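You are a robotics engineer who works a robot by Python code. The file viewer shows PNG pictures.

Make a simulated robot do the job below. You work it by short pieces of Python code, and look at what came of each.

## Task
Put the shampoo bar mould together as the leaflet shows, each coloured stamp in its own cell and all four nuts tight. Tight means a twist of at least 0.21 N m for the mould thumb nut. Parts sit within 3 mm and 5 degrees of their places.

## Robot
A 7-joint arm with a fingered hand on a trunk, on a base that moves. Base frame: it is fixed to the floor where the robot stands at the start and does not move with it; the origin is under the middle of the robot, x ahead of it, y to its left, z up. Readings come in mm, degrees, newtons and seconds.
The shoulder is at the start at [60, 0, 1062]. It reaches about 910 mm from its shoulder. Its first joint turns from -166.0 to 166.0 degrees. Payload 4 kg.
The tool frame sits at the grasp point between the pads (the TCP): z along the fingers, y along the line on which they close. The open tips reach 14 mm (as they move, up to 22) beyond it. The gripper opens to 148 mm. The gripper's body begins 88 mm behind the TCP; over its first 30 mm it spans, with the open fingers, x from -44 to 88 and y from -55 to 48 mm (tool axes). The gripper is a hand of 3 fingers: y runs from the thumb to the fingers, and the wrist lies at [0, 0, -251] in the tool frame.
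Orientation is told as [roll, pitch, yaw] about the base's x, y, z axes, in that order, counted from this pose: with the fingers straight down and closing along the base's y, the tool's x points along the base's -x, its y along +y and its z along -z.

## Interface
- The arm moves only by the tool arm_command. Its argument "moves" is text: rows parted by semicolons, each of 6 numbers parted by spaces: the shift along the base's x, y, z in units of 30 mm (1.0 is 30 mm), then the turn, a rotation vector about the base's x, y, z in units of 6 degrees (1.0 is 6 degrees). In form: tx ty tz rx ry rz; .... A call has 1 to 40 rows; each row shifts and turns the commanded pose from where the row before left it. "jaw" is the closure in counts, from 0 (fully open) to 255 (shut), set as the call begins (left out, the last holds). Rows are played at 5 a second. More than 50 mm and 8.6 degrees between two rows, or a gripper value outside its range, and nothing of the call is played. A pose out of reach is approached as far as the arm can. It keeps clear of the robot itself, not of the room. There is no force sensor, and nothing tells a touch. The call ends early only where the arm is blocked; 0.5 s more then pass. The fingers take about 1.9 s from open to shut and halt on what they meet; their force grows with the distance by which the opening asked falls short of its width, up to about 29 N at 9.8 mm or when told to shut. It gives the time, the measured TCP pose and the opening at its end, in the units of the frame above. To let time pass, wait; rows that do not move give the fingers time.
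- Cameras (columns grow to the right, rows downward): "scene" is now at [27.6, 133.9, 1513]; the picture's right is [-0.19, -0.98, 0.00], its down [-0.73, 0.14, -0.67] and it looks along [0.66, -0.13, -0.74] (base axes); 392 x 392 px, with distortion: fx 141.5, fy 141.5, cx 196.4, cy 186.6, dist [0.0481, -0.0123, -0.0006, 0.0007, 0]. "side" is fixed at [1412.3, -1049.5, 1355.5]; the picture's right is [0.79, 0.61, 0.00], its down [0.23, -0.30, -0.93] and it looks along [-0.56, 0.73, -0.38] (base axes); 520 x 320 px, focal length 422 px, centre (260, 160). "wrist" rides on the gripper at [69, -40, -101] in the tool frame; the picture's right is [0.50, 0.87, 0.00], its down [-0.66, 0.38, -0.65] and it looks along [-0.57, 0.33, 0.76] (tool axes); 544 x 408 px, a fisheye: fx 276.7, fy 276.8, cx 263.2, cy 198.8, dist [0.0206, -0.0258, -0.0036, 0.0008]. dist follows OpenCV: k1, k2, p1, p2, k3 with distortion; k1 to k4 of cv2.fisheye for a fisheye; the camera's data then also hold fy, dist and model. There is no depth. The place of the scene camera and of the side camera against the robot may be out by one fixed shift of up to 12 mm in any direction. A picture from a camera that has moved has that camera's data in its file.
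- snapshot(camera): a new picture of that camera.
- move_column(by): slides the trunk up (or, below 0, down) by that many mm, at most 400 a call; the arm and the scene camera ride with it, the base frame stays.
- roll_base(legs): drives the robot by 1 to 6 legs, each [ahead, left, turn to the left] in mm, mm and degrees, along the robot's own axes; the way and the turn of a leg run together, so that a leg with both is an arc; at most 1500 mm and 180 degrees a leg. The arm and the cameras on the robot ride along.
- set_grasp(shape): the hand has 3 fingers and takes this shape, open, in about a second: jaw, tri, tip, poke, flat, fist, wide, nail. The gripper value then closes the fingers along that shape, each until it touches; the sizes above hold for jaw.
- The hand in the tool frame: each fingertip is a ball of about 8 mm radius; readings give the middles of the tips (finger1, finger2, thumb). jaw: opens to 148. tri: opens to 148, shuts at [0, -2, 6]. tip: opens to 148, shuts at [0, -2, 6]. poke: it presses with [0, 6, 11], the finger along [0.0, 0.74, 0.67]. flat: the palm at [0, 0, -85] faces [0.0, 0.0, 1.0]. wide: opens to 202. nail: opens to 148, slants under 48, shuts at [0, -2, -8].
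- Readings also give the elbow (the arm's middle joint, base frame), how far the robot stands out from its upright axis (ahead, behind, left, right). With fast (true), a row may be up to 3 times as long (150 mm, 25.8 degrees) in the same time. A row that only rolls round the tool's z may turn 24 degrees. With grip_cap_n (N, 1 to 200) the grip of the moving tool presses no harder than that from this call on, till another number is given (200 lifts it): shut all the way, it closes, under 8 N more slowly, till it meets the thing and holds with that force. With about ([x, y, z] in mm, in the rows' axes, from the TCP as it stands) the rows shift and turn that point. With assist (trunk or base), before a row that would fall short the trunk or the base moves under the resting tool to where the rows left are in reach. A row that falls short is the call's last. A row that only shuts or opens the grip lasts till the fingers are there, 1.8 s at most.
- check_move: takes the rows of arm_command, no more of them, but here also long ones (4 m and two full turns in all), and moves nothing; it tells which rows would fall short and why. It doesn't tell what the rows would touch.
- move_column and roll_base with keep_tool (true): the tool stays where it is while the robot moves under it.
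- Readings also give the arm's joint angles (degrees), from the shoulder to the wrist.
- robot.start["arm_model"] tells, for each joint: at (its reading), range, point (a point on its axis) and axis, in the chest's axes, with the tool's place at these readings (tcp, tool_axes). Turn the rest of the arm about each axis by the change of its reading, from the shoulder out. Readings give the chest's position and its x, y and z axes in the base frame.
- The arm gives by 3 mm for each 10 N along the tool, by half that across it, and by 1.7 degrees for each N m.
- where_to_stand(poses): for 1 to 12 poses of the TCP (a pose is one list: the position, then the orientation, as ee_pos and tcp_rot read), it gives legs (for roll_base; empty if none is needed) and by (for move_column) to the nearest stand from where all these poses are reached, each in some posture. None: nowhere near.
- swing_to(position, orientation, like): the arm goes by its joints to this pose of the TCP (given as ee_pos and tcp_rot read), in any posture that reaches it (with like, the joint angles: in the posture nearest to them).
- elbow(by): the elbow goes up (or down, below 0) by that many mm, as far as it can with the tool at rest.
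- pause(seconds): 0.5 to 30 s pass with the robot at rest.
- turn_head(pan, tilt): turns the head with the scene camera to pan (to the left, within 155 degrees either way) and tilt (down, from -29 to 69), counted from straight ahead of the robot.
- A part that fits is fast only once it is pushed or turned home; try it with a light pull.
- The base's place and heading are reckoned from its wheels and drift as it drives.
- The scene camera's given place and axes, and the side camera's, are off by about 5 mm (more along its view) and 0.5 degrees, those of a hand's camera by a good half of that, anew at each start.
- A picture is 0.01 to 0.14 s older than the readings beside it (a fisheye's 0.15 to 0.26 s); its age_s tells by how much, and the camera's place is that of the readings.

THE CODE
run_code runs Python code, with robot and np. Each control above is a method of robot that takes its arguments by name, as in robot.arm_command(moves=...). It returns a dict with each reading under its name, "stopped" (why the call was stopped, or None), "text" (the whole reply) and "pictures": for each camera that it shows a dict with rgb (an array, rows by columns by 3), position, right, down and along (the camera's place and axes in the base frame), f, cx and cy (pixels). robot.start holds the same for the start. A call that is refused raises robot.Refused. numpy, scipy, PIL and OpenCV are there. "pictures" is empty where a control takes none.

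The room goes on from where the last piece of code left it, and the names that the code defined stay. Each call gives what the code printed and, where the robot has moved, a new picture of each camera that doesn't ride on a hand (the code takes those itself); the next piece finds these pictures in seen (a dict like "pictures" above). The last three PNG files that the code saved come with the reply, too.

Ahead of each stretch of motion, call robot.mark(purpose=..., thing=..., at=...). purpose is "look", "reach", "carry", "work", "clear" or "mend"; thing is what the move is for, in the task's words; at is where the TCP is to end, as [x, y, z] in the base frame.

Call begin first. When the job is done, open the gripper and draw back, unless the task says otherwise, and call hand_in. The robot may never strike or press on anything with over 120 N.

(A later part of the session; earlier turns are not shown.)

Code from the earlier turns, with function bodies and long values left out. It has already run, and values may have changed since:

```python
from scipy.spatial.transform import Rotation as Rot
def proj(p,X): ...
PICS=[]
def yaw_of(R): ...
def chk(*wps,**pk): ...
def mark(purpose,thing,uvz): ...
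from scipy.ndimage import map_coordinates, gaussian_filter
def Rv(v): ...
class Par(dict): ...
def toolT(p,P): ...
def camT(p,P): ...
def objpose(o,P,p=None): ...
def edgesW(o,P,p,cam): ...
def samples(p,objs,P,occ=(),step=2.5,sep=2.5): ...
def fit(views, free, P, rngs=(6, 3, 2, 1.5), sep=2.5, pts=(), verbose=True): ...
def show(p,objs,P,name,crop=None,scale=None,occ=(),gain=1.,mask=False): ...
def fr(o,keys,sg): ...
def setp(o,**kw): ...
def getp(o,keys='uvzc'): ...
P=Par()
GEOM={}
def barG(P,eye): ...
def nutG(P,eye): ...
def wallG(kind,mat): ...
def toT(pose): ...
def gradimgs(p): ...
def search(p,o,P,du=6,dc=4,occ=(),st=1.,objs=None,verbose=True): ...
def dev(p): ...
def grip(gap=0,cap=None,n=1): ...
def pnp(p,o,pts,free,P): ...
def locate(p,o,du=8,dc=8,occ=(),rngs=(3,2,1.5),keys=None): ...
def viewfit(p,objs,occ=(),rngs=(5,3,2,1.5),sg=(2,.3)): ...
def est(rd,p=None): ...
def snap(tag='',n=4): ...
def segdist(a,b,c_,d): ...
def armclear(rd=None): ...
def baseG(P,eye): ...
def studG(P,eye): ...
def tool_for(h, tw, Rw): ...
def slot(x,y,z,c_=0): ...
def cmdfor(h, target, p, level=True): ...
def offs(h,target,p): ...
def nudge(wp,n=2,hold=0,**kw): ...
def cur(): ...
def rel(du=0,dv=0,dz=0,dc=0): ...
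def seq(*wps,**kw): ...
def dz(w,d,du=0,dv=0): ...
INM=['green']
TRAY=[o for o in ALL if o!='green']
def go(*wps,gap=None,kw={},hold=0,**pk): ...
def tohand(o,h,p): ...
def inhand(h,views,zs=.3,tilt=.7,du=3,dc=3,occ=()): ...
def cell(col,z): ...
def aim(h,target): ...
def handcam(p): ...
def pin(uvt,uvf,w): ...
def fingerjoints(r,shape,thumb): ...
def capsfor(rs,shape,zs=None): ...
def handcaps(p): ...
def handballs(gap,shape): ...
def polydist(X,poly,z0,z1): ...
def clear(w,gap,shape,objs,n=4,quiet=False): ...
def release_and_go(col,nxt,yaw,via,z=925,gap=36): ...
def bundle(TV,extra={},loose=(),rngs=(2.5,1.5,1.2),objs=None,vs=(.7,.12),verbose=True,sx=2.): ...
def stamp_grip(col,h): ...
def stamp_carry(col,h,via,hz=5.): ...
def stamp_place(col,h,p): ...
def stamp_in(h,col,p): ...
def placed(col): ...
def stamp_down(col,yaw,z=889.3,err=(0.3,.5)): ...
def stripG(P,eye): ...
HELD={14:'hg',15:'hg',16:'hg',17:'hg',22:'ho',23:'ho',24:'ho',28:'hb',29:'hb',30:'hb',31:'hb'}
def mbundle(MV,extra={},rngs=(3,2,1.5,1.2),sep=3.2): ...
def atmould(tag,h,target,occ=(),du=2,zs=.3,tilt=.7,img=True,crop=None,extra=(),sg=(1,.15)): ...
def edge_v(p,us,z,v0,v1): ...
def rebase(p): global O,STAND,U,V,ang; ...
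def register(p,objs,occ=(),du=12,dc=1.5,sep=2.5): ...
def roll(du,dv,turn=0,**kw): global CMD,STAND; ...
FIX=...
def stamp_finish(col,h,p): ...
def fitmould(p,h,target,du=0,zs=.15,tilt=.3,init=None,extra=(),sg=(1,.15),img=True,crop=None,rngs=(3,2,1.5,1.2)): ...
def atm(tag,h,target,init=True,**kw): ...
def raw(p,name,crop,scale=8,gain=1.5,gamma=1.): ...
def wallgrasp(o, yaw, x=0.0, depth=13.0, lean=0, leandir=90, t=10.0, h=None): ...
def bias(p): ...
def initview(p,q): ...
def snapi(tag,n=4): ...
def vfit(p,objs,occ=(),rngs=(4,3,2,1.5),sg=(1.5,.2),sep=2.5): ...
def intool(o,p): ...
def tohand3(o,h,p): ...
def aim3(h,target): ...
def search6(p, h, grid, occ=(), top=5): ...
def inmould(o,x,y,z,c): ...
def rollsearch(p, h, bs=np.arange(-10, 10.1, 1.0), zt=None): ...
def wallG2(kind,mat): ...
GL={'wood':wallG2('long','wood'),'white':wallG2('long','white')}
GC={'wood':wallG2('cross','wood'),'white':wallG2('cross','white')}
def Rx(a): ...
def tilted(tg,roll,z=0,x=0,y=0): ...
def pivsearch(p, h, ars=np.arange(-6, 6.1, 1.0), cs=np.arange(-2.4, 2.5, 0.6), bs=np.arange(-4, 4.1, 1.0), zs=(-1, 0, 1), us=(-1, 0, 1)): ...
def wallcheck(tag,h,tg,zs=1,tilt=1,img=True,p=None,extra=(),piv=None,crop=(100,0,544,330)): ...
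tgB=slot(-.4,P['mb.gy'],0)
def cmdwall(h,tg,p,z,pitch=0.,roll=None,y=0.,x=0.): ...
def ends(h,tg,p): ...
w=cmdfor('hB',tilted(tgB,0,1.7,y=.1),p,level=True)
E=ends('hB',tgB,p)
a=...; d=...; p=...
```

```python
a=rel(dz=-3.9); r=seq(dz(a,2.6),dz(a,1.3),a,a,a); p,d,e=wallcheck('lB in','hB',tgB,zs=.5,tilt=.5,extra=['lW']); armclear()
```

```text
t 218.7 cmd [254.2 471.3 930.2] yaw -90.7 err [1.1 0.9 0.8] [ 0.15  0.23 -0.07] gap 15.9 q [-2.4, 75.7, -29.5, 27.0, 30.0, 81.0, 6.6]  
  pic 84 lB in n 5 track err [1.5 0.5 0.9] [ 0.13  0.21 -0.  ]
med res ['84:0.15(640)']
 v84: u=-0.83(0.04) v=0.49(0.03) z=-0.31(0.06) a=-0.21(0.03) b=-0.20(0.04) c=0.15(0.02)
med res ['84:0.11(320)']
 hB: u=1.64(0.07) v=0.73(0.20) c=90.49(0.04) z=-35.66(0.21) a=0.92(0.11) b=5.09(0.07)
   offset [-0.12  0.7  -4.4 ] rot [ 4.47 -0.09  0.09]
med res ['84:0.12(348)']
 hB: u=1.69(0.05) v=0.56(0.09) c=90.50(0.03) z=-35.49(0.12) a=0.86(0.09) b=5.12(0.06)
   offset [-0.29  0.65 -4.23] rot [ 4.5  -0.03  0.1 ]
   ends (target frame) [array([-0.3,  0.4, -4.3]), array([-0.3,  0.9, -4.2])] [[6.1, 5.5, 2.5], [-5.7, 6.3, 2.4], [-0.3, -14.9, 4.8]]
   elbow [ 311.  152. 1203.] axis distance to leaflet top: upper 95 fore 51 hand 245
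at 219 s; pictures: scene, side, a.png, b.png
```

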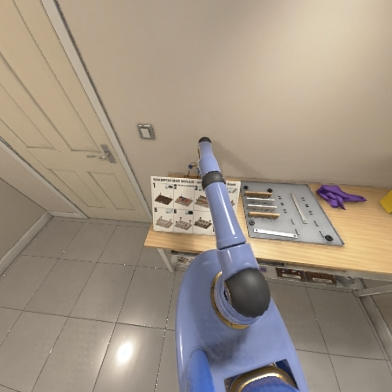

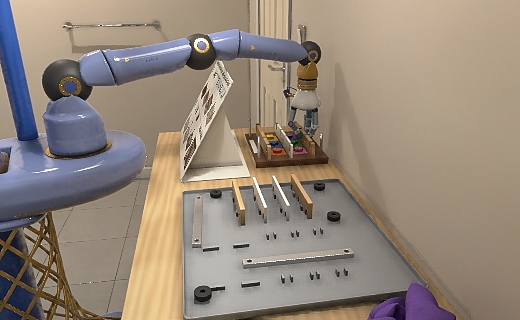

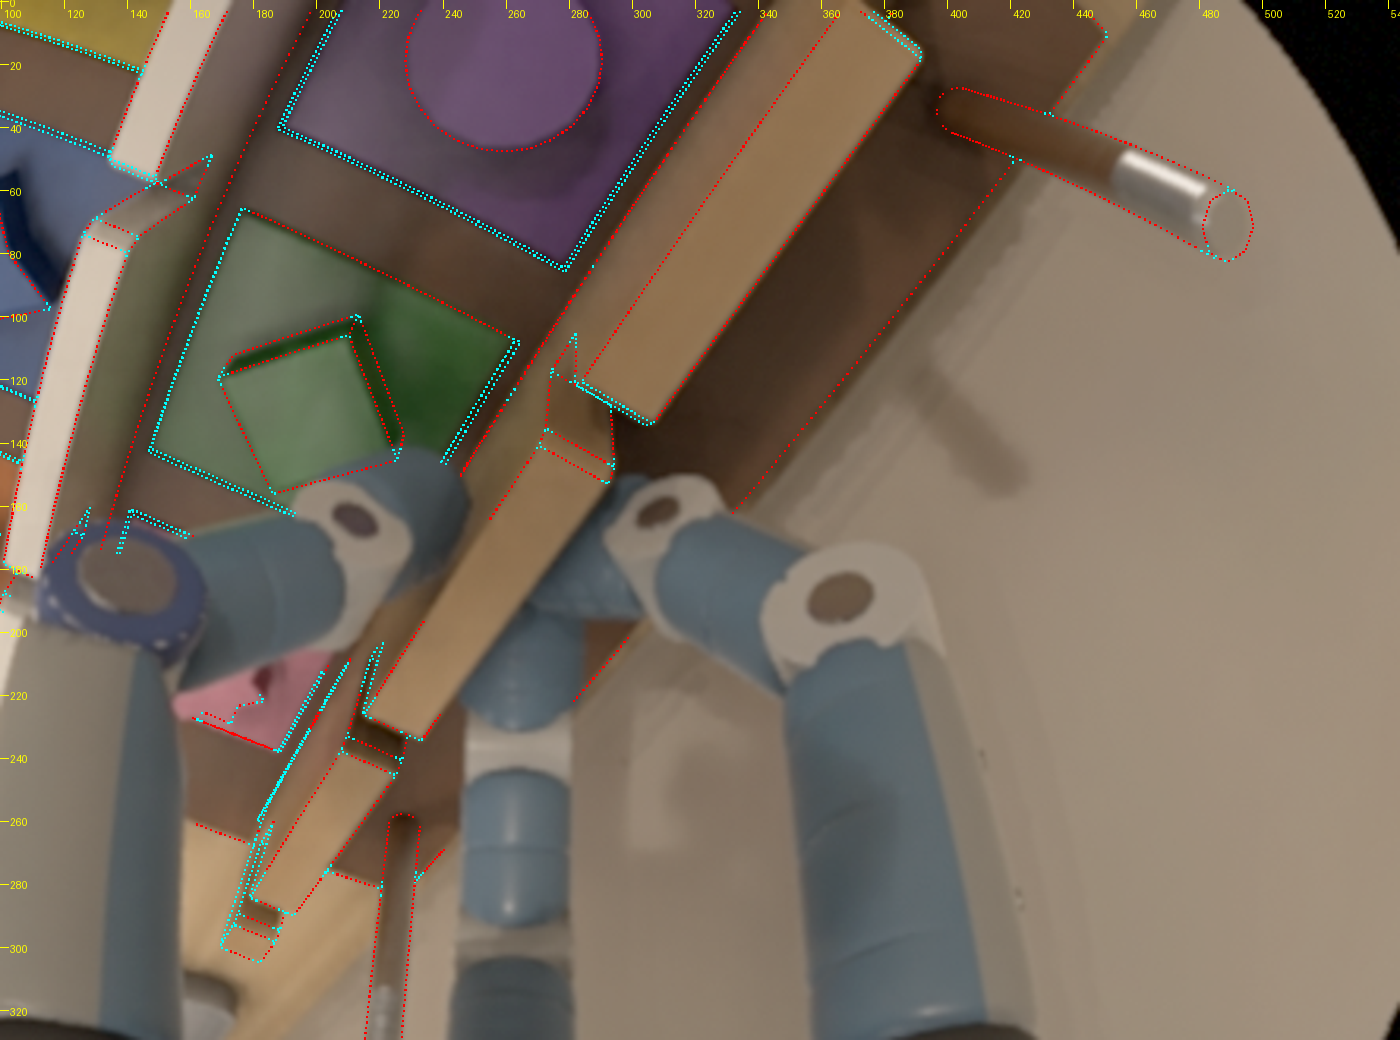

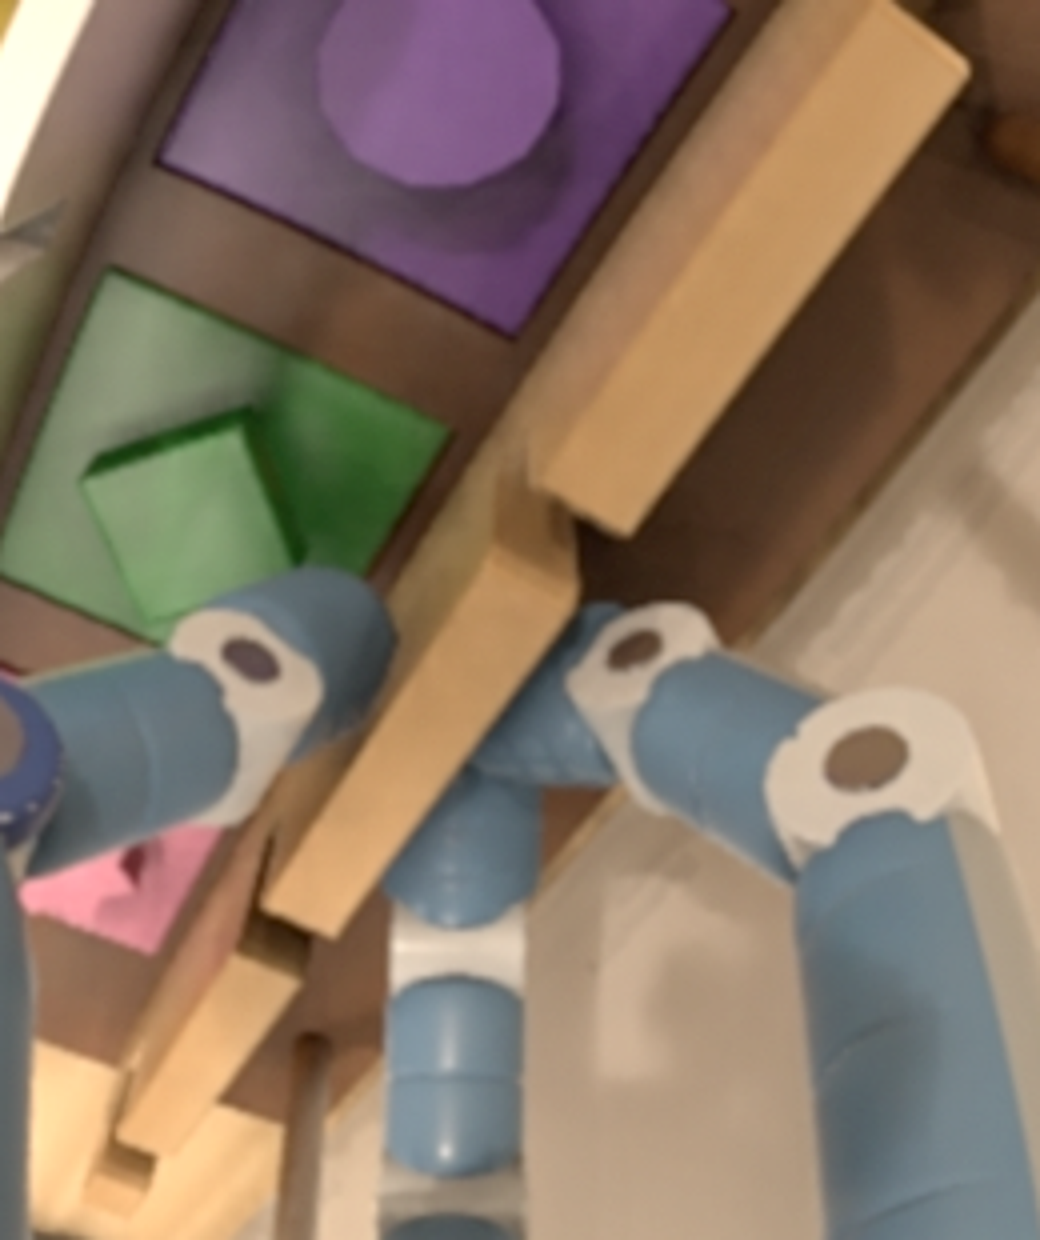

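```python
a=cur(); mark('clear','long wall (wood, back)',dz(a,60)[:3]); grip(42,n=2)
inmould('lB',-.6,P['mb.gy'],-4.6,0)
p=snapi('lB free'); fitmould(p,None,None,img=False)
fit([(p,['lW','lB'],['base'])],{**fr('lW','uv',1),**fr('lW','z',.3),**fr('lW','a',1),**fr('lB','uv',1),**fr('lB','z',.3),**fr('lB','a',1),**fr('lB','bc',.2)},P,rngs=(3,2,1.5,1.2),sep=1.8)
show(p,['base','studs','strip']+INM,P,'c.png',crop=(40,0,544,330),gain=1.5)
print(sorted(set(f[0] for f in FIX)))
gC=dz(wallgrasp('c4',P['c4.c']-90,depth=9,t=10.2),0,0,.8); clear(gC,44,'jaw',['c4','c3','nut2','nut3'])
if abs(P['lB.z']+4.6)<1 and abs(P['lB.a'])<2:
    go(dz(a,34,0,-1),vmax=16,acc=8,vend=16)
    mark('reach','cross wall (wood, left end)',gC[:3])
    hv=dz(gC,30,-1,0)
    r=go((262,452,998,a[3]),(420,420,1000,-90),(600,376,985,-89),hv,gap=44,blend=35,acc=12,vend=5,hold=2); armclear()
    p=snap('c4 hover'); vfit(p,['c4','c3','nut2','nut3'],rngs=(5,3,2,1.5)); fit([(p,['c4'],['c3'])],fr('c4','uvc',1),P,rngs=(2,1.5,1.2))
    show(p,['c4','c3','c2','nut2','nut3'],P,'a.png',crop=(0,0,544,408),gain=1.3); print(bias(p))
```

```text
t 220.3 cmd [254.2 471.3 930.2] yaw -90.7 err [-0.2 -0.2  0.7] [ 0.05  0.24 -0.07] gap 43.3 q [-2.7, 75.3, -29.5, 28.2, 30.0, 80.3, 6.3]  
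   tips [[25.3, 14.4, 6.9], [-24.9, 14.0, 5.9], [0.0, -29.0, 6.4]]
  pic 85 lB free n 5 track err [ 0.9 -0.6  0.2] [ 0.08  0.19 -0.01]
med res ['85:0.19(501)']
 v85: u=-0.05(0.06) v=0.51(0.05) z=-0.73(0.09) a=-0.06(0.05) b=-0.14(0.04) c=0.25(0.03)
med res ['85:0.14(524)']
 lW: u=-0.33(0.14) v=-0.04(0.33) z=-4.75(0.27) a=0.36(0.41)
 lB: u=-0.54(0.06) v=67.14(0.07) z=-4.31(0.09) a=1.10(0.09) b=-0.05(0.08) c=0.14(0.03)
['WALL', 'leaf', 'leaftop', 'pin', 'post', 'rim']
   clear [(6.2, 'c4', 'f0.2'), (7.8, 'c3', 'f2.2'), (35.0, 'nut2', 'f0.2'), (47.8, 'nut3', 'f1.2')]
t 221.7 cmd [254.2 470.3 964.2] yaw -90.7 err [-0.5  0.1  0.1] [ 0.15  0.23 -0.07] gap 43.2 q [-2.4, 73.0, -29.5, 26.7, 29.4, 83.9, 7.0]  
t 225.7 cmd [613.3 373.4 949.8] yaw -89.1 err [0.8 1.8 2.2] [ 0.1   0.2  -0.02] gap 44.8 q [20.9, 54.8, -31.6, 69.4, 28.9, 63.4, -38.4]  
   elbow [ 445.  123. 1318.] axis distance to leaflet top: upper 201 fore 142 hand 225
  pic 86 c4 hover n 4 track err [1.1 2.1 1.3] [ 0.11  0.24 -0.01]
med res ['86:0.27(494)']
 v86: u=-0.23(0.12) v=0.33(0.06) z=0.59(0.11) a=-0.20(0.08) b=-0.15(0.11) c=0.15(0.03)
med res ['86:0.22(244)']
 c4: u=614.29(0.10) v=367.96(0.03) c=0.93(0.04)
[0.91 2.47 1.89]
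at 226 s; pictures: scene, side, c.png, a.png
```

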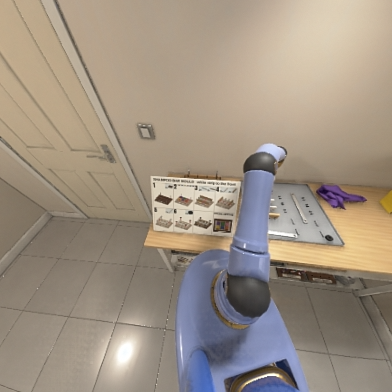

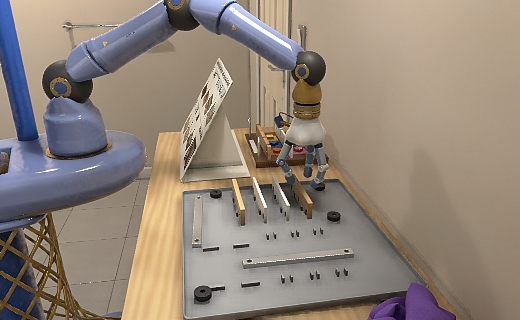

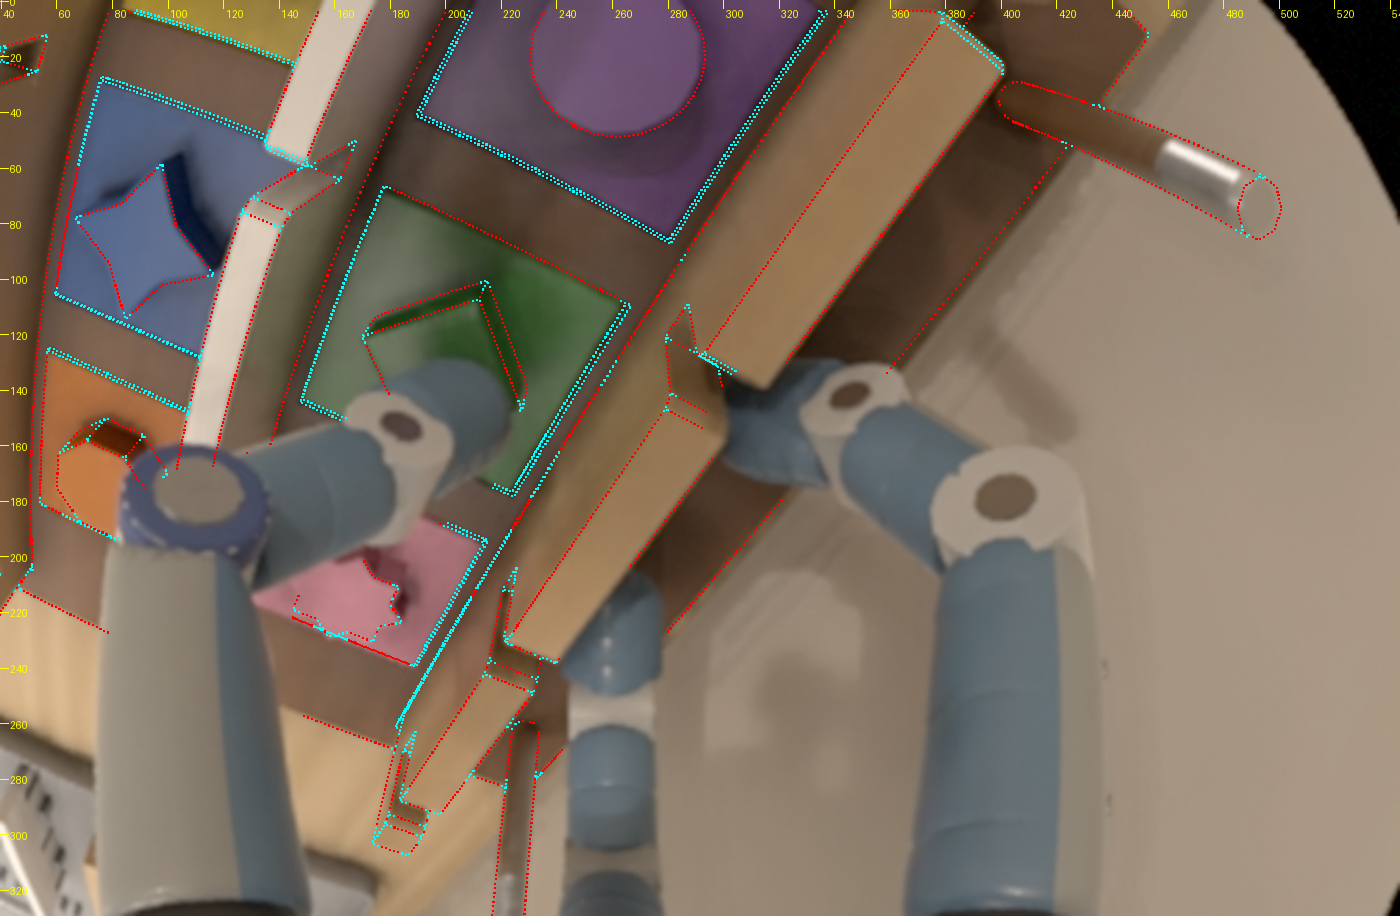

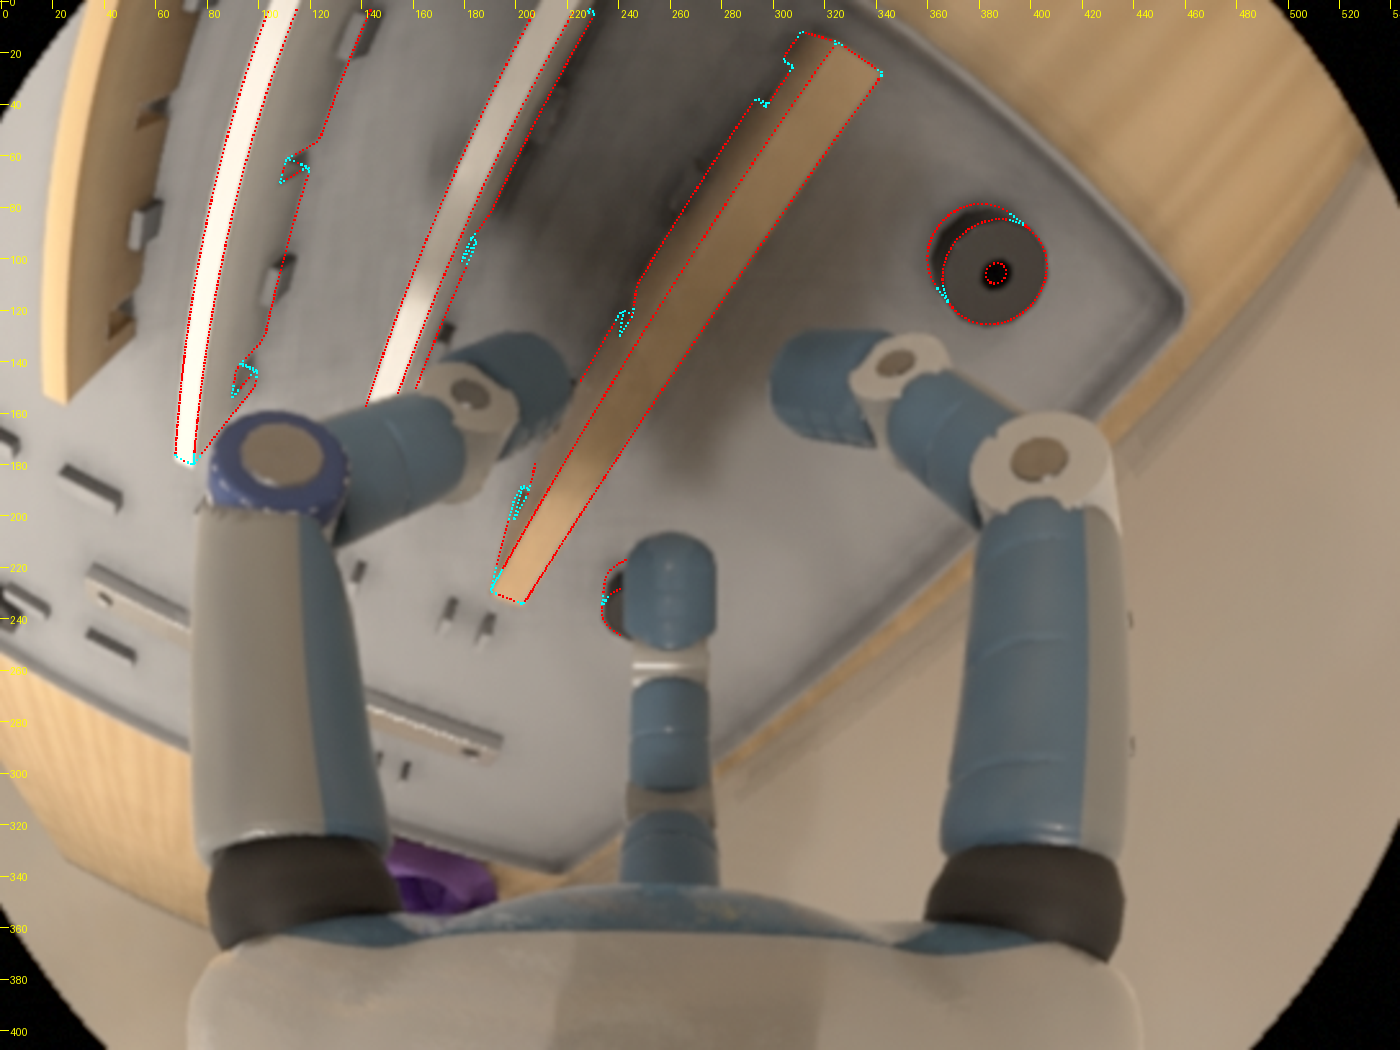

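```python
setp('lB',v=66.7,z=-4.6,a=0.2,b=0,c=0.05); setp('lW',u=-.55,v=0,z=-4.6,a=0,b=0,c=0)
def cross_grip(o,h,p,near):
    t=P['wall.wood'] if o in('c1','c4') else P['wall.white']
    g=dz(wallgrasp(o,P[o+'.c']-90,depth=9,t=t),0,0,.5); b=bias(p)
    w=dz(g,-b[2],-b[0],-b[1]); go(dz(w,13),w,vmax=12,acc=7,vend=4,hold=1)
    p=snapi(o+' down'); vfit(p,[o]+near); e=toolT(p,P)[0]-g[:3]; print(e)
    if np.abs(e).max()<3:
        w=rel(-e[0]*.7,-e[1]*.7,-e[2]*.7); r=seq(w,w,w,gap=t+.2,grip_cap_n=12); print(r['fingertips'])
        p=snapi(o+' gripped'); vfit(p,near,occ=[o],sg=(.7,.1))
        tohand3(o,h,p); pivsearch(p,h,ars=[-1,0,1],bs=np.arange(-8,8.1,1),us=(-3,-2,-1,0,1,2,3)); fit([(p,[h],())],{**fr(h,'uvc',2),**fr(h,'z',.5),**fr(h,'a',.3),**fr(h,'b',2)},P,rngs=(2,1.5,1.2),sep=1.8)
        TRAY.remove(o); show(p,[h]+near,P,'a.png',crop=(100,0,500,330),gain=1.3)
    else: show(p,[o]+near,P,'a.png',crop=(100,0,500,330),gain=1.3)
    return p
p=cross_grip('c4','h4',p,['c3','nut2'])
```

```text
t 227.2 cmd [613.3 370.5 917.9] yaw -89.1 err [1.  0.6 0.6] [ 0.1   0.2  -0.04] gap 44.8 q [20.5, 57.1, -32.0, 71.5, 31.3, 59.9, -40.4]  
  pic 87 c4 down n 5 track err [ 1.  -0.2  1.1] [0.11 0.25 0.  ]
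med res ['87:0.24(558)']
 v87: u=0.43(0.06) v=0.99(0.03) z=0.06(0.08) a=-0.00(0.06) b=-0.23(0.09) c=0.07(0.03)
[ 0.53 -1.67 -0.76]
t 228.2 cmd [612.9 371.7 918.4] yaw -89.1 err [ 2.2 -0.1 -0.1] [ 0.1   0.2  -0.04] gap 19.0 q [20.6, 57.3, -32.0, 71.2, 31.3, 60.0, -40.2]  
[[13.1, 7.4, 5.4], [-13.8, 8.0, 5.0], [0.5, -17.5, 5.6]]
  pic 88 c4 gripped n 5 track err [ 1.7 -1.   0.3] [ 0.1   0.23 -0.08]
med res ['88:0.36(258)']
 v88: u=0.20(0.11) v=1.37(0.05) z=-0.79(0.17) a=0.04(0.07) b=-0.27(0.10) c=0.13(0.05)
   pivsearch 0.501 pitch 0 roll 1.0 yaw 0.0 [ 0 -1  1]
med res ['88:0.28(284)']
 h4: u=4.53(0.09) v=-0.61(0.09) c=89.98(0.07) z=-35.61(0.26) a=0.12(0.18) b=0.77(0.15)
at 228 s; pictures: scene, side, a.png
```

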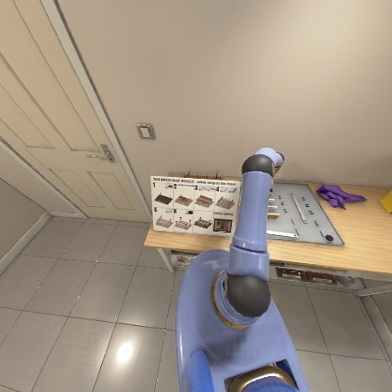

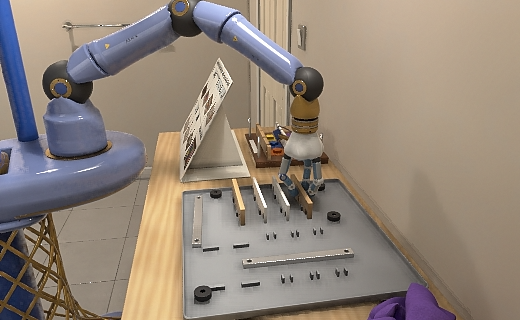

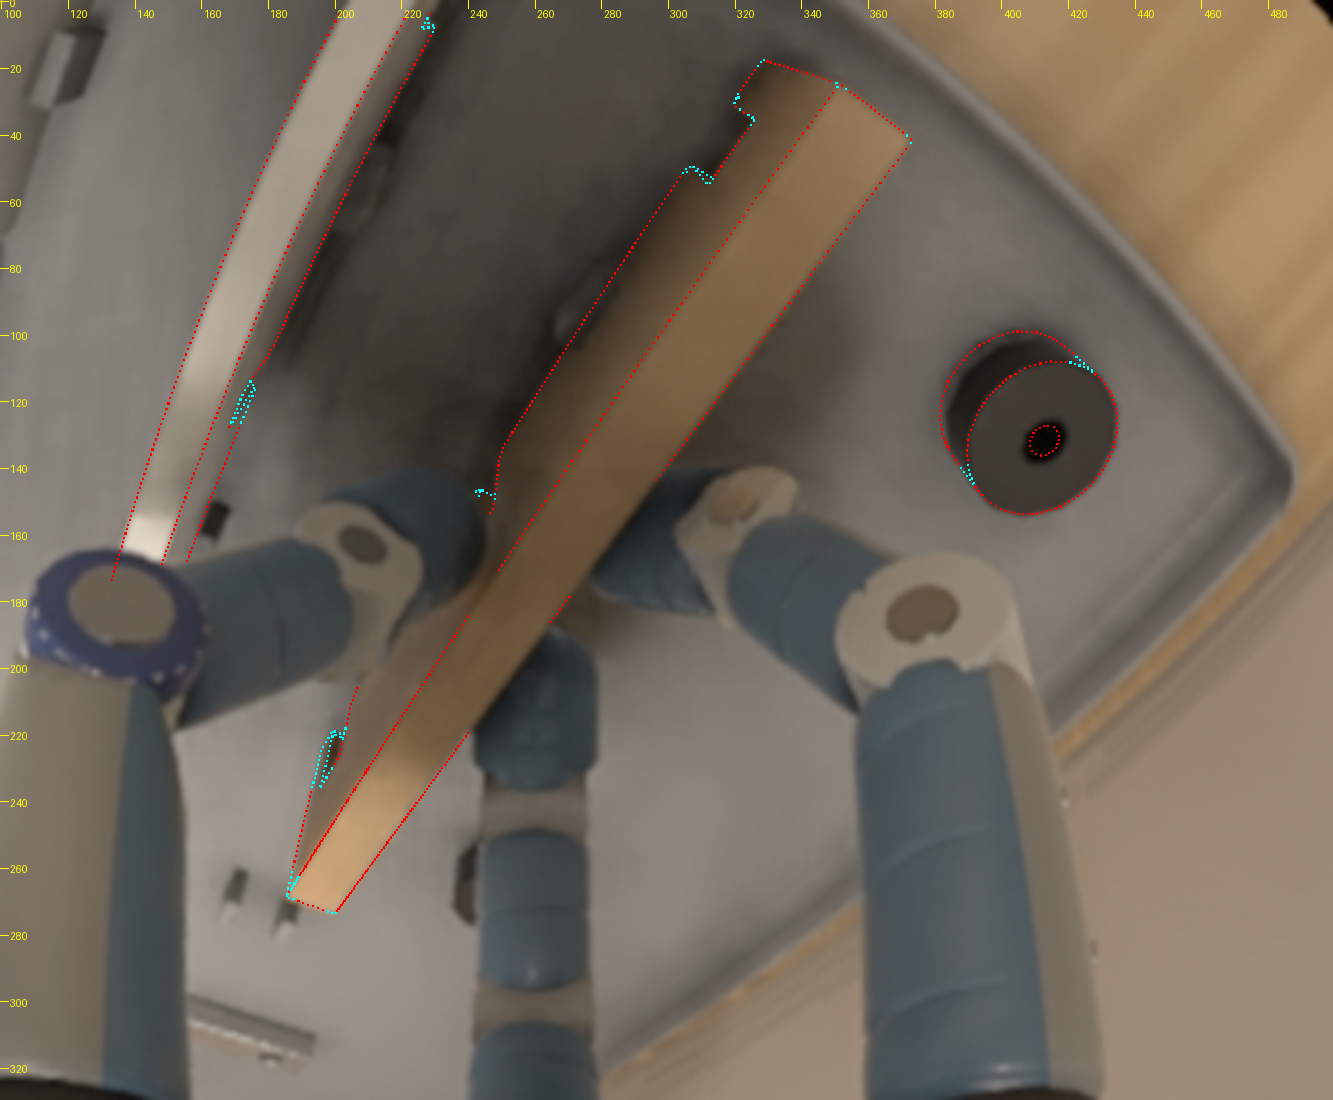

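```python
def crosstg(x):
    u0=np.mean([P['lA.u'],P['lW.u'],P['lB.u']]); return slot(x+u0,0,0,90+np.degrees((P['lA.u']-P['lB.u'])/133)*.5)
def cross_carry(h,tg,name,b=3.,bb=(0,0,0),hz=10):
    b0,u0,a0=P[h+'.b'],P[h+'.u'],P[h+'.a']; P[h+'.u']=u0-np.radians(b-b0)*31; P[h+'.b']=b; P[h+'.a']=0
    w=dz(aim3(h,tilted(tg,0,40.4+hz)),-bb[2],-bb[0],-bb[1]); P[h+'.b'],P[h+'.u'],P[h+'.a']=b0,u0,a0
    print(np.round(w[:3],1),round(yaw_of(w[3]),1)); clear(dz(w,-hz-22),36,'jaw',['studs']+INM)
    a=cur(); mark('carry',name,dz(w,-hz-22)[:3]); v_=max(a[1],300)
    W=[dz(a,62),(560,(v_+403)/2+10,1006,-68),(460,403,1012,-8),(w[0]+14,w[1],1010,w[3]),w]
    print(chk(*W,dz(w,-hz-22),blend=40)[:200])
    r=go(*W,blend=40,acc=7,vend=4.5,hold=2); armclear(); print(r['fingertips'])
    return snap(name+' hover')
def crosscheck(tag,h,tg,p=None,piv=None,zs=.5,tilt=.5,img=True,rngs=(4,2.5,1.5,1.2)):
    p=p or snapi(tag)
    if piv is not None: pivsearch(p,h,**piv)
    walls=[o for o in INM if o[0] in 'lc' and len(o)==2]
    n='v%d'%p['id']; pr={n+'.'+x:P[n+'.'+x] for x in 'uvzabc'}
    fit([(p,['base','studs','strip']+walls,[h]+[o for o in INM if o not in walls])],{**fr(n,'uvz',1.),**fr(n,'ab',.15),**fr(n,'c',.3)},P,rngs=rngs,sep=2.5,prior0=pr)
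    fit([(p,[h],['base']+INM)],{**fr(h,'uvc',2),**fr(h,'z',zs),**fr(h,'ab',tilt)},P,rngs=(2,1.5,1.2),sep=1.8); HELD[p['id']]=h
    to,Ro=objpose(h,P,p); d=tg[1].T@(to-tg[0]); e=np.degrees(Rot.from_matrix(tg[1].T@Ro).as_rotvec())
    print('   along,across,up',d.round(2),'roll,pitch,yaw',e.round(2),'ends',ends(h,tg,p).round(1).tolist(),p['rdfull']['fingertips'])
    if img: show(p,['base','studs','strip',h]+INM,P,'a.png',crop=(40,0,544,340),gain=1.5); raw(p,'b.png',(150,0,410,300),4,1.7,.8)
    return p,d,e
tg4=crosstg(-P['long.so'])
p=cross_carry('h4',tg4,'cross wall (wood, left end)',b=2.5,bb=(1,.5,0))
p,d,e=crosscheck('','h4',tg4,p=p,piv=dict(ars=np.arange(-4,4.1,1),bs=np.arange(-2,7.1,1),us=(-2,-1,0,1,2)),zs=1,tilt=1)
```

```text
[150.4 403.6 985.3] -0.0
   clear [(0.4, 'lW', 'f2.2'), (25.0, 'lB', 'f1.2'), (25.1, 'lA', 'f0.2'), (36.2, 'yellow', 'f2.2')]
every row is in reach
fingertips at the last pose, as now bent (base frame): [[604.0, 71.0, 949.0], [622.0, 90.0, 949.0], [632.0, 63.0, 950.0]]
t 234.6 cmd [150.4 403.6 985.3] yaw -0.0 err [ 0.9 -0.1  0.7] [-0.3   0.3   0.14] gap 14.7 q [-13.2, 60.2, -14.2, 46.1, 10.7, 75.9, -70.2]  
   elbow [ 256.  106. 1286.] axis distance to leaflet top: upper 185 fore 117 hand 179
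[[5.7, 6.5, 2.7], [-6.2, 6.5, 4.0], [0.0, -14.7, 5.8]]
  pic 89 cross wall (wood, left end) hover n 5 track err [0.9 0.6 0.1] [-0.36  0.3   0.16]
   pivsearch 0.514 pitch 0.0 roll 3.0 yaw 0.0 [0 0 0]
med res ['89:0.19(607)']
 v89: u=-0.06(0.10) v=-1.44(0.09) z=0.47(0.15) a=-0.01(0.06) b=-0.18(0.06) c=0.06(0.03)
med res ['89:0.19(258)']
 h4: u=2.05(0.09) v=-0.12(0.15) c=89.83(0.09) z=-37.79(0.37) a=1.57(0.28) b=3.84(0.12)
   along,across,up [-1.02  1.67 48.73] roll,pitch,yaw [ 1.47 -1.2   0.1 ] ends [[-1.0, 1.6, 47.4], [-1.0, 1.8, 50.1]] [[5.7, 6.5, 2.7], [-6.2, 6.5, 4.0], [0.0, -14.7, 5.8]]
at 235 s; pictures: scene, side, a.png, b.png
```

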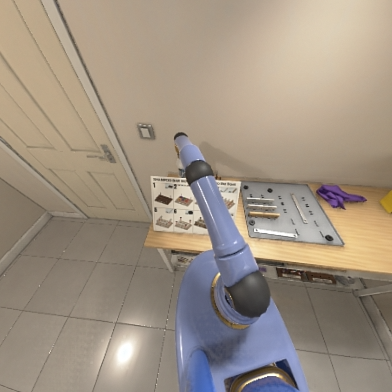

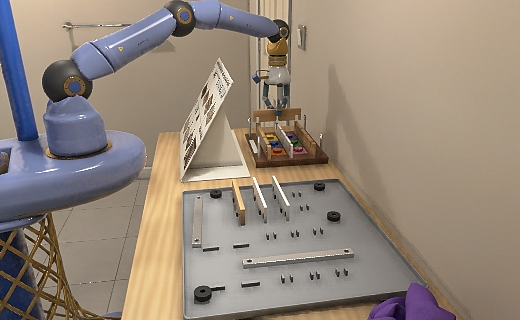

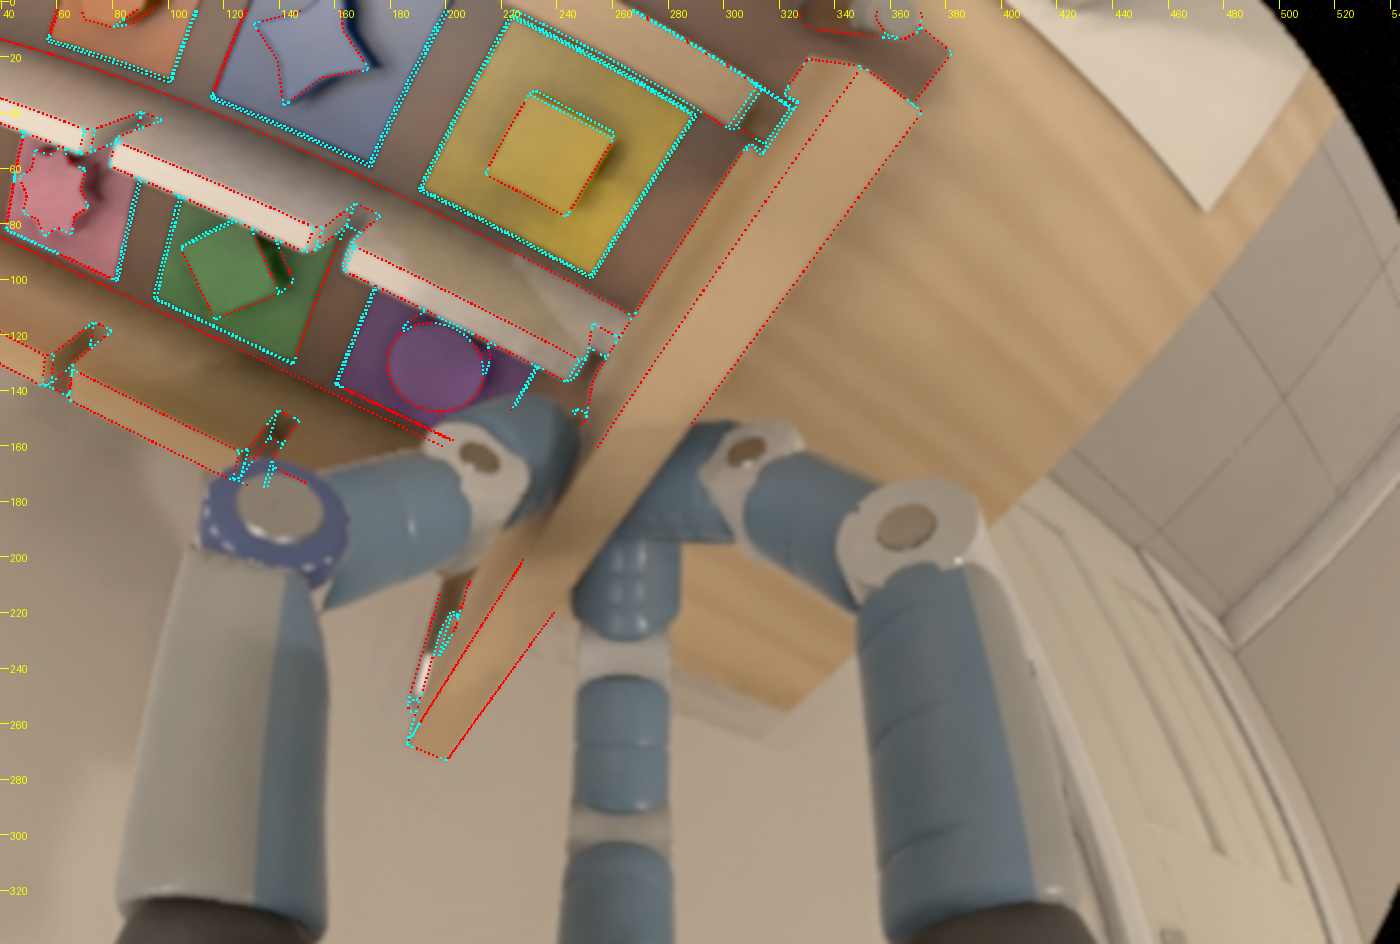

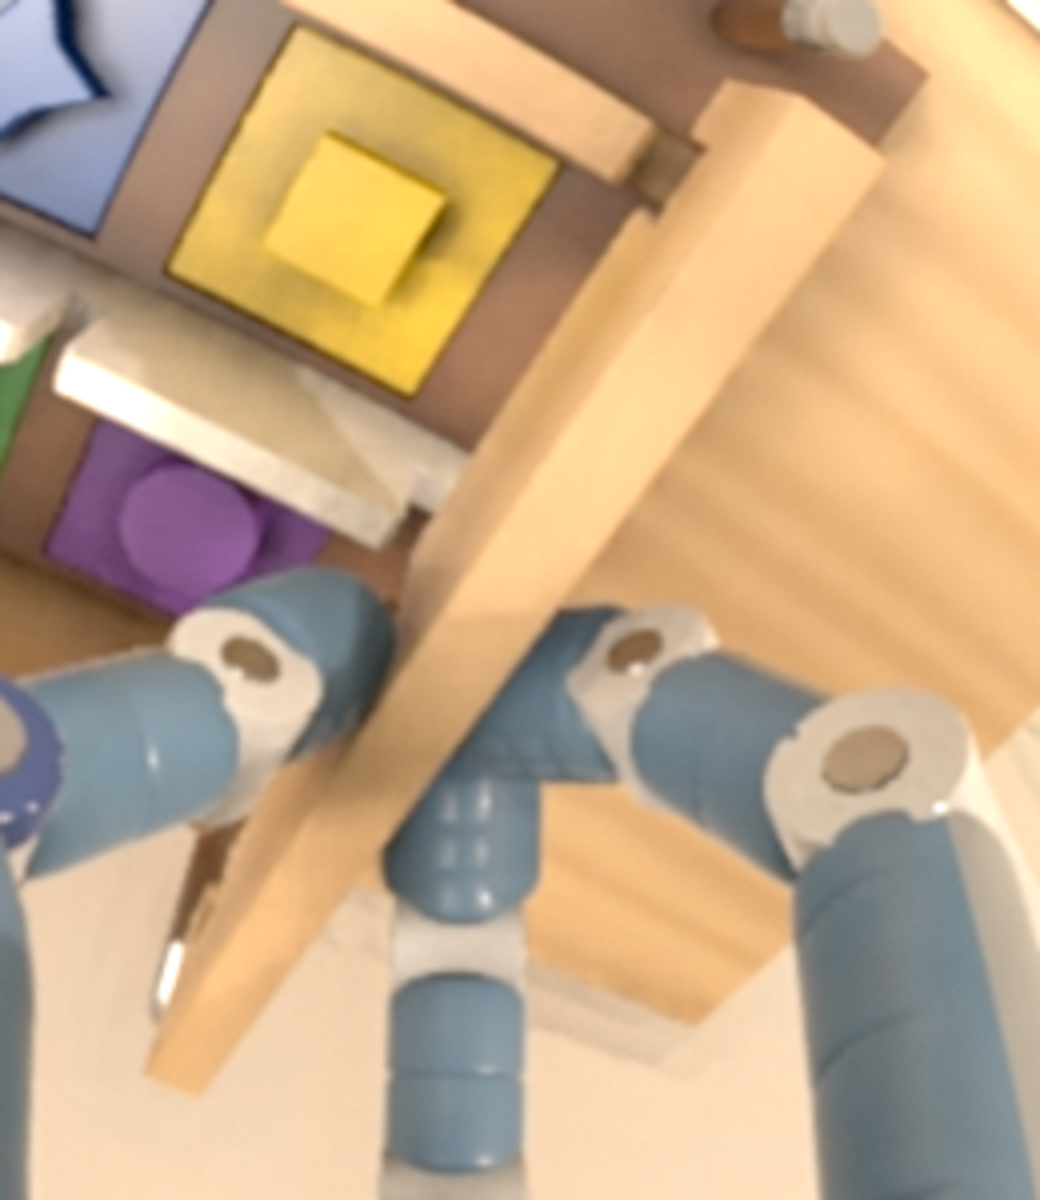

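```python
Q=Par(P); free={}
for i in (78,86,87): free.update({**fr('v%d'%i,'uvz',1.),**fr('v%d'%i,'abc',.15)})
for o in ('c2','c3','c4'): free.update(fr(o,'uvc',.5))
free.update({k:.6 for k in ('cross.l','cross.so','cross.h','cross.sw','cross.sn','cross.sd')}); free.update(fr('nut2','uv',1))
fit([(PICS[78],['c2','c3','c4','nut2','nut3','barB'],['hB']),(PICS[86],['c4','c3','c2','nut2'],()),(PICS[87],['c4','c3','nut2'],())],free,Q,rngs=(2,1.5,1.2),sep=1.8)
for k in free: P[k]=Q[k]
p,d,e=crosscheck('','h4',tg4,p=p,zs=1,tilt=1,img=False)
show(p,['h4'],P,'a.png',occ=INM,crop=(230,0,390,170),gain=1.4); show(p,['h4'],P,'b.png',occ=INM,crop=(160,170,270,290),gain=1.4)
```

```text
med res ['78:0.09(744)', '86:0.19(726)', '87:0.19(551)']
 v78: u=-0.11(0.33) v=-0.09(0.23) z=0.79(0.21) a=-0.04(0.06) b=-0.15(0.09) c=0.01(0.05)
 v86: u=-0.78(0.29) v=0.16(0.22) z=0.17(0.22) a=-0.12(0.06) b=-0.07(0.09) c=0.09(0.06)
 v87: u=-0.16(0.28) v=0.85(0.22) z=-0.32(0.19) a=0.06(0.06) b=-0.23(0.10) c=-0.03(0.07)
 c2: u=615.93(0.28) v=267.28(0.22) c=0.85(0.06)
 c3: u=615.06(0.25) v=317.54(0.22) c=0.87(0.07)
 c4: u=614.03(0.25) v=367.84(0.22) c=0.85(0.07)
 cross: l=160.81(0.29) so=66.31(0.21) h=39.63(0.12) sw=10.79(0.36) sn=6.77(0.29) sd=17.51(0.26)
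 nut2: u=553.01(0.29) v=433.85(0.30)
med res ['89:0.18(604)']
 v89: u=-0.11(0.10) v=-1.43(0.09) z=0.44(0.15) a=-0.02(0.06) b=-0.21(0.06) c=0.05(0.03)
med res ['89:0.13(256)']
 h4: u=1.89(0.09) v=-0.02(0.15) c=89.89(0.08) z=-38.41(0.38) a=1.33(0.28) b=3.59(0.12)
   along,across,up [-0.93  1.84 48.08] roll,pitch,yaw [ 1.18 -0.95  0.15] ends [[-0.9, 1.7, 47.0], [-0.9, 2.0, 49.2]] [[5.7, 6.5, 2.7], [-6.2, 6.5, 4.0], [0.0, -14.7, 5.8]]
at 235 s; pictures: a.png, b.png
```

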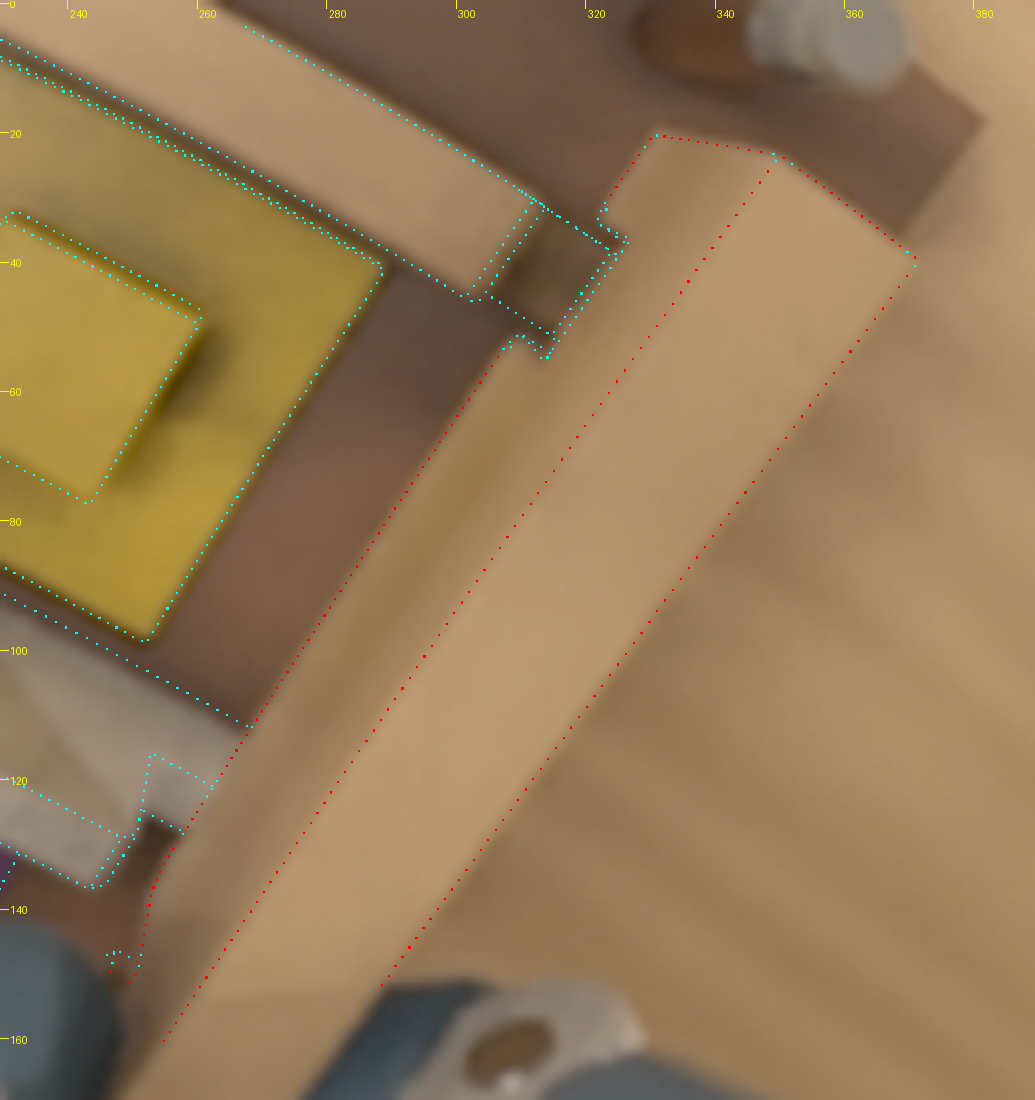

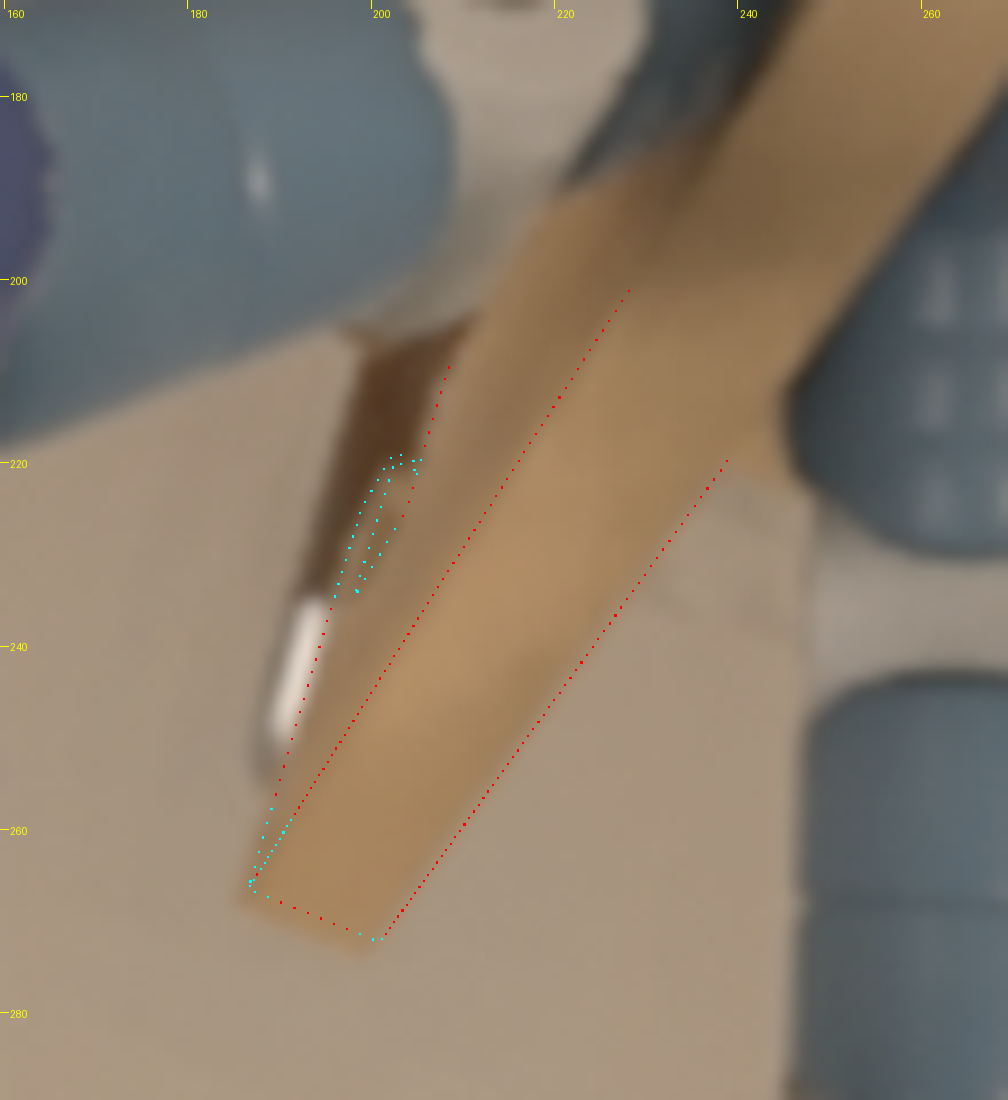

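```python
def bestfit(p,h,occ,starts,zs=1.,tilt=1.):
    base={k:P[h+'.'+k] for k in 'uvzabc'}; res=[]; G=gradimgs(p); cam=camT(p,P)
    for dz_,da in starts:
        for k in base: P[h+'.'+k]=base[k]
        P[h+'.z']+=dz_; P[h+'.a']+=da; P[h+'.u']+=.27*dz_
        fit([(p,[h],occ)],{**fr(h,'uvc',2),**fr(h,'z',zs),**fr(h,'ab',tilt)},P,rngs=(1.5,1.2,1.),sep=1.8,verbose=False)
        allo,A,k=samples(p,[h],P,occ,sep=0); A=A[k]; A=A[A[:,0]==0]; E=edgesW(h,P,p,cam); ix=A[:,1].astype(int); X=E[ix,0]+A[:,2:3]*(E[ix,1]-E[ix,0]); uv=proj(cam,X); n=np.stack([-A[:,6],A[:,5]],1)
        g=[map_coordinates(x,[uv[:,1],uv[:,0]],order=1) for x in G]; e=np.sqrt(np.maximum(g[0]*n[:,0]**2+2*g[1]*n[:,0]*n[:,1]+g[2]*n[:,1]**2,0))
        res.append(((e/(e+.04)).mean(),getp(h,'uvzabc')))
    res.sort(key=lambda x:-x[0])
    for s_,v_ in res[:4]: print('   ',round(s_,4),v_.round(2))
    setp(h,**dict(zip('uvzabc',res[0][1])))
bestfit(p,'h4',['base']+INM,[(0,0),(1,0),(1,.7),(2,0),(2,-.7),(3,-1),(0,1)])
show(p,['h4'],P,'b.png',occ=INM,crop=(160,170,270,290),gain=1.4); print(ends('h4',tg4,p).round(1))
```

```text
0.5326 [  2.13   0.14 -37.38   1.46   3.76  89.86]
    0.5312 [  2.08   0.19 -37.64   1.59   3.7   89.82]
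    0.5308 [  2.1    0.29 -37.58   1.77   3.69  89.77]
    0.5292 [  2.04   0.31 -37.86   1.85   3.63  89.74]
[[-0.7  1.5 47.9]
 [-0.8  1.8 50.4]]
at 235 s; pictures: b.png
```

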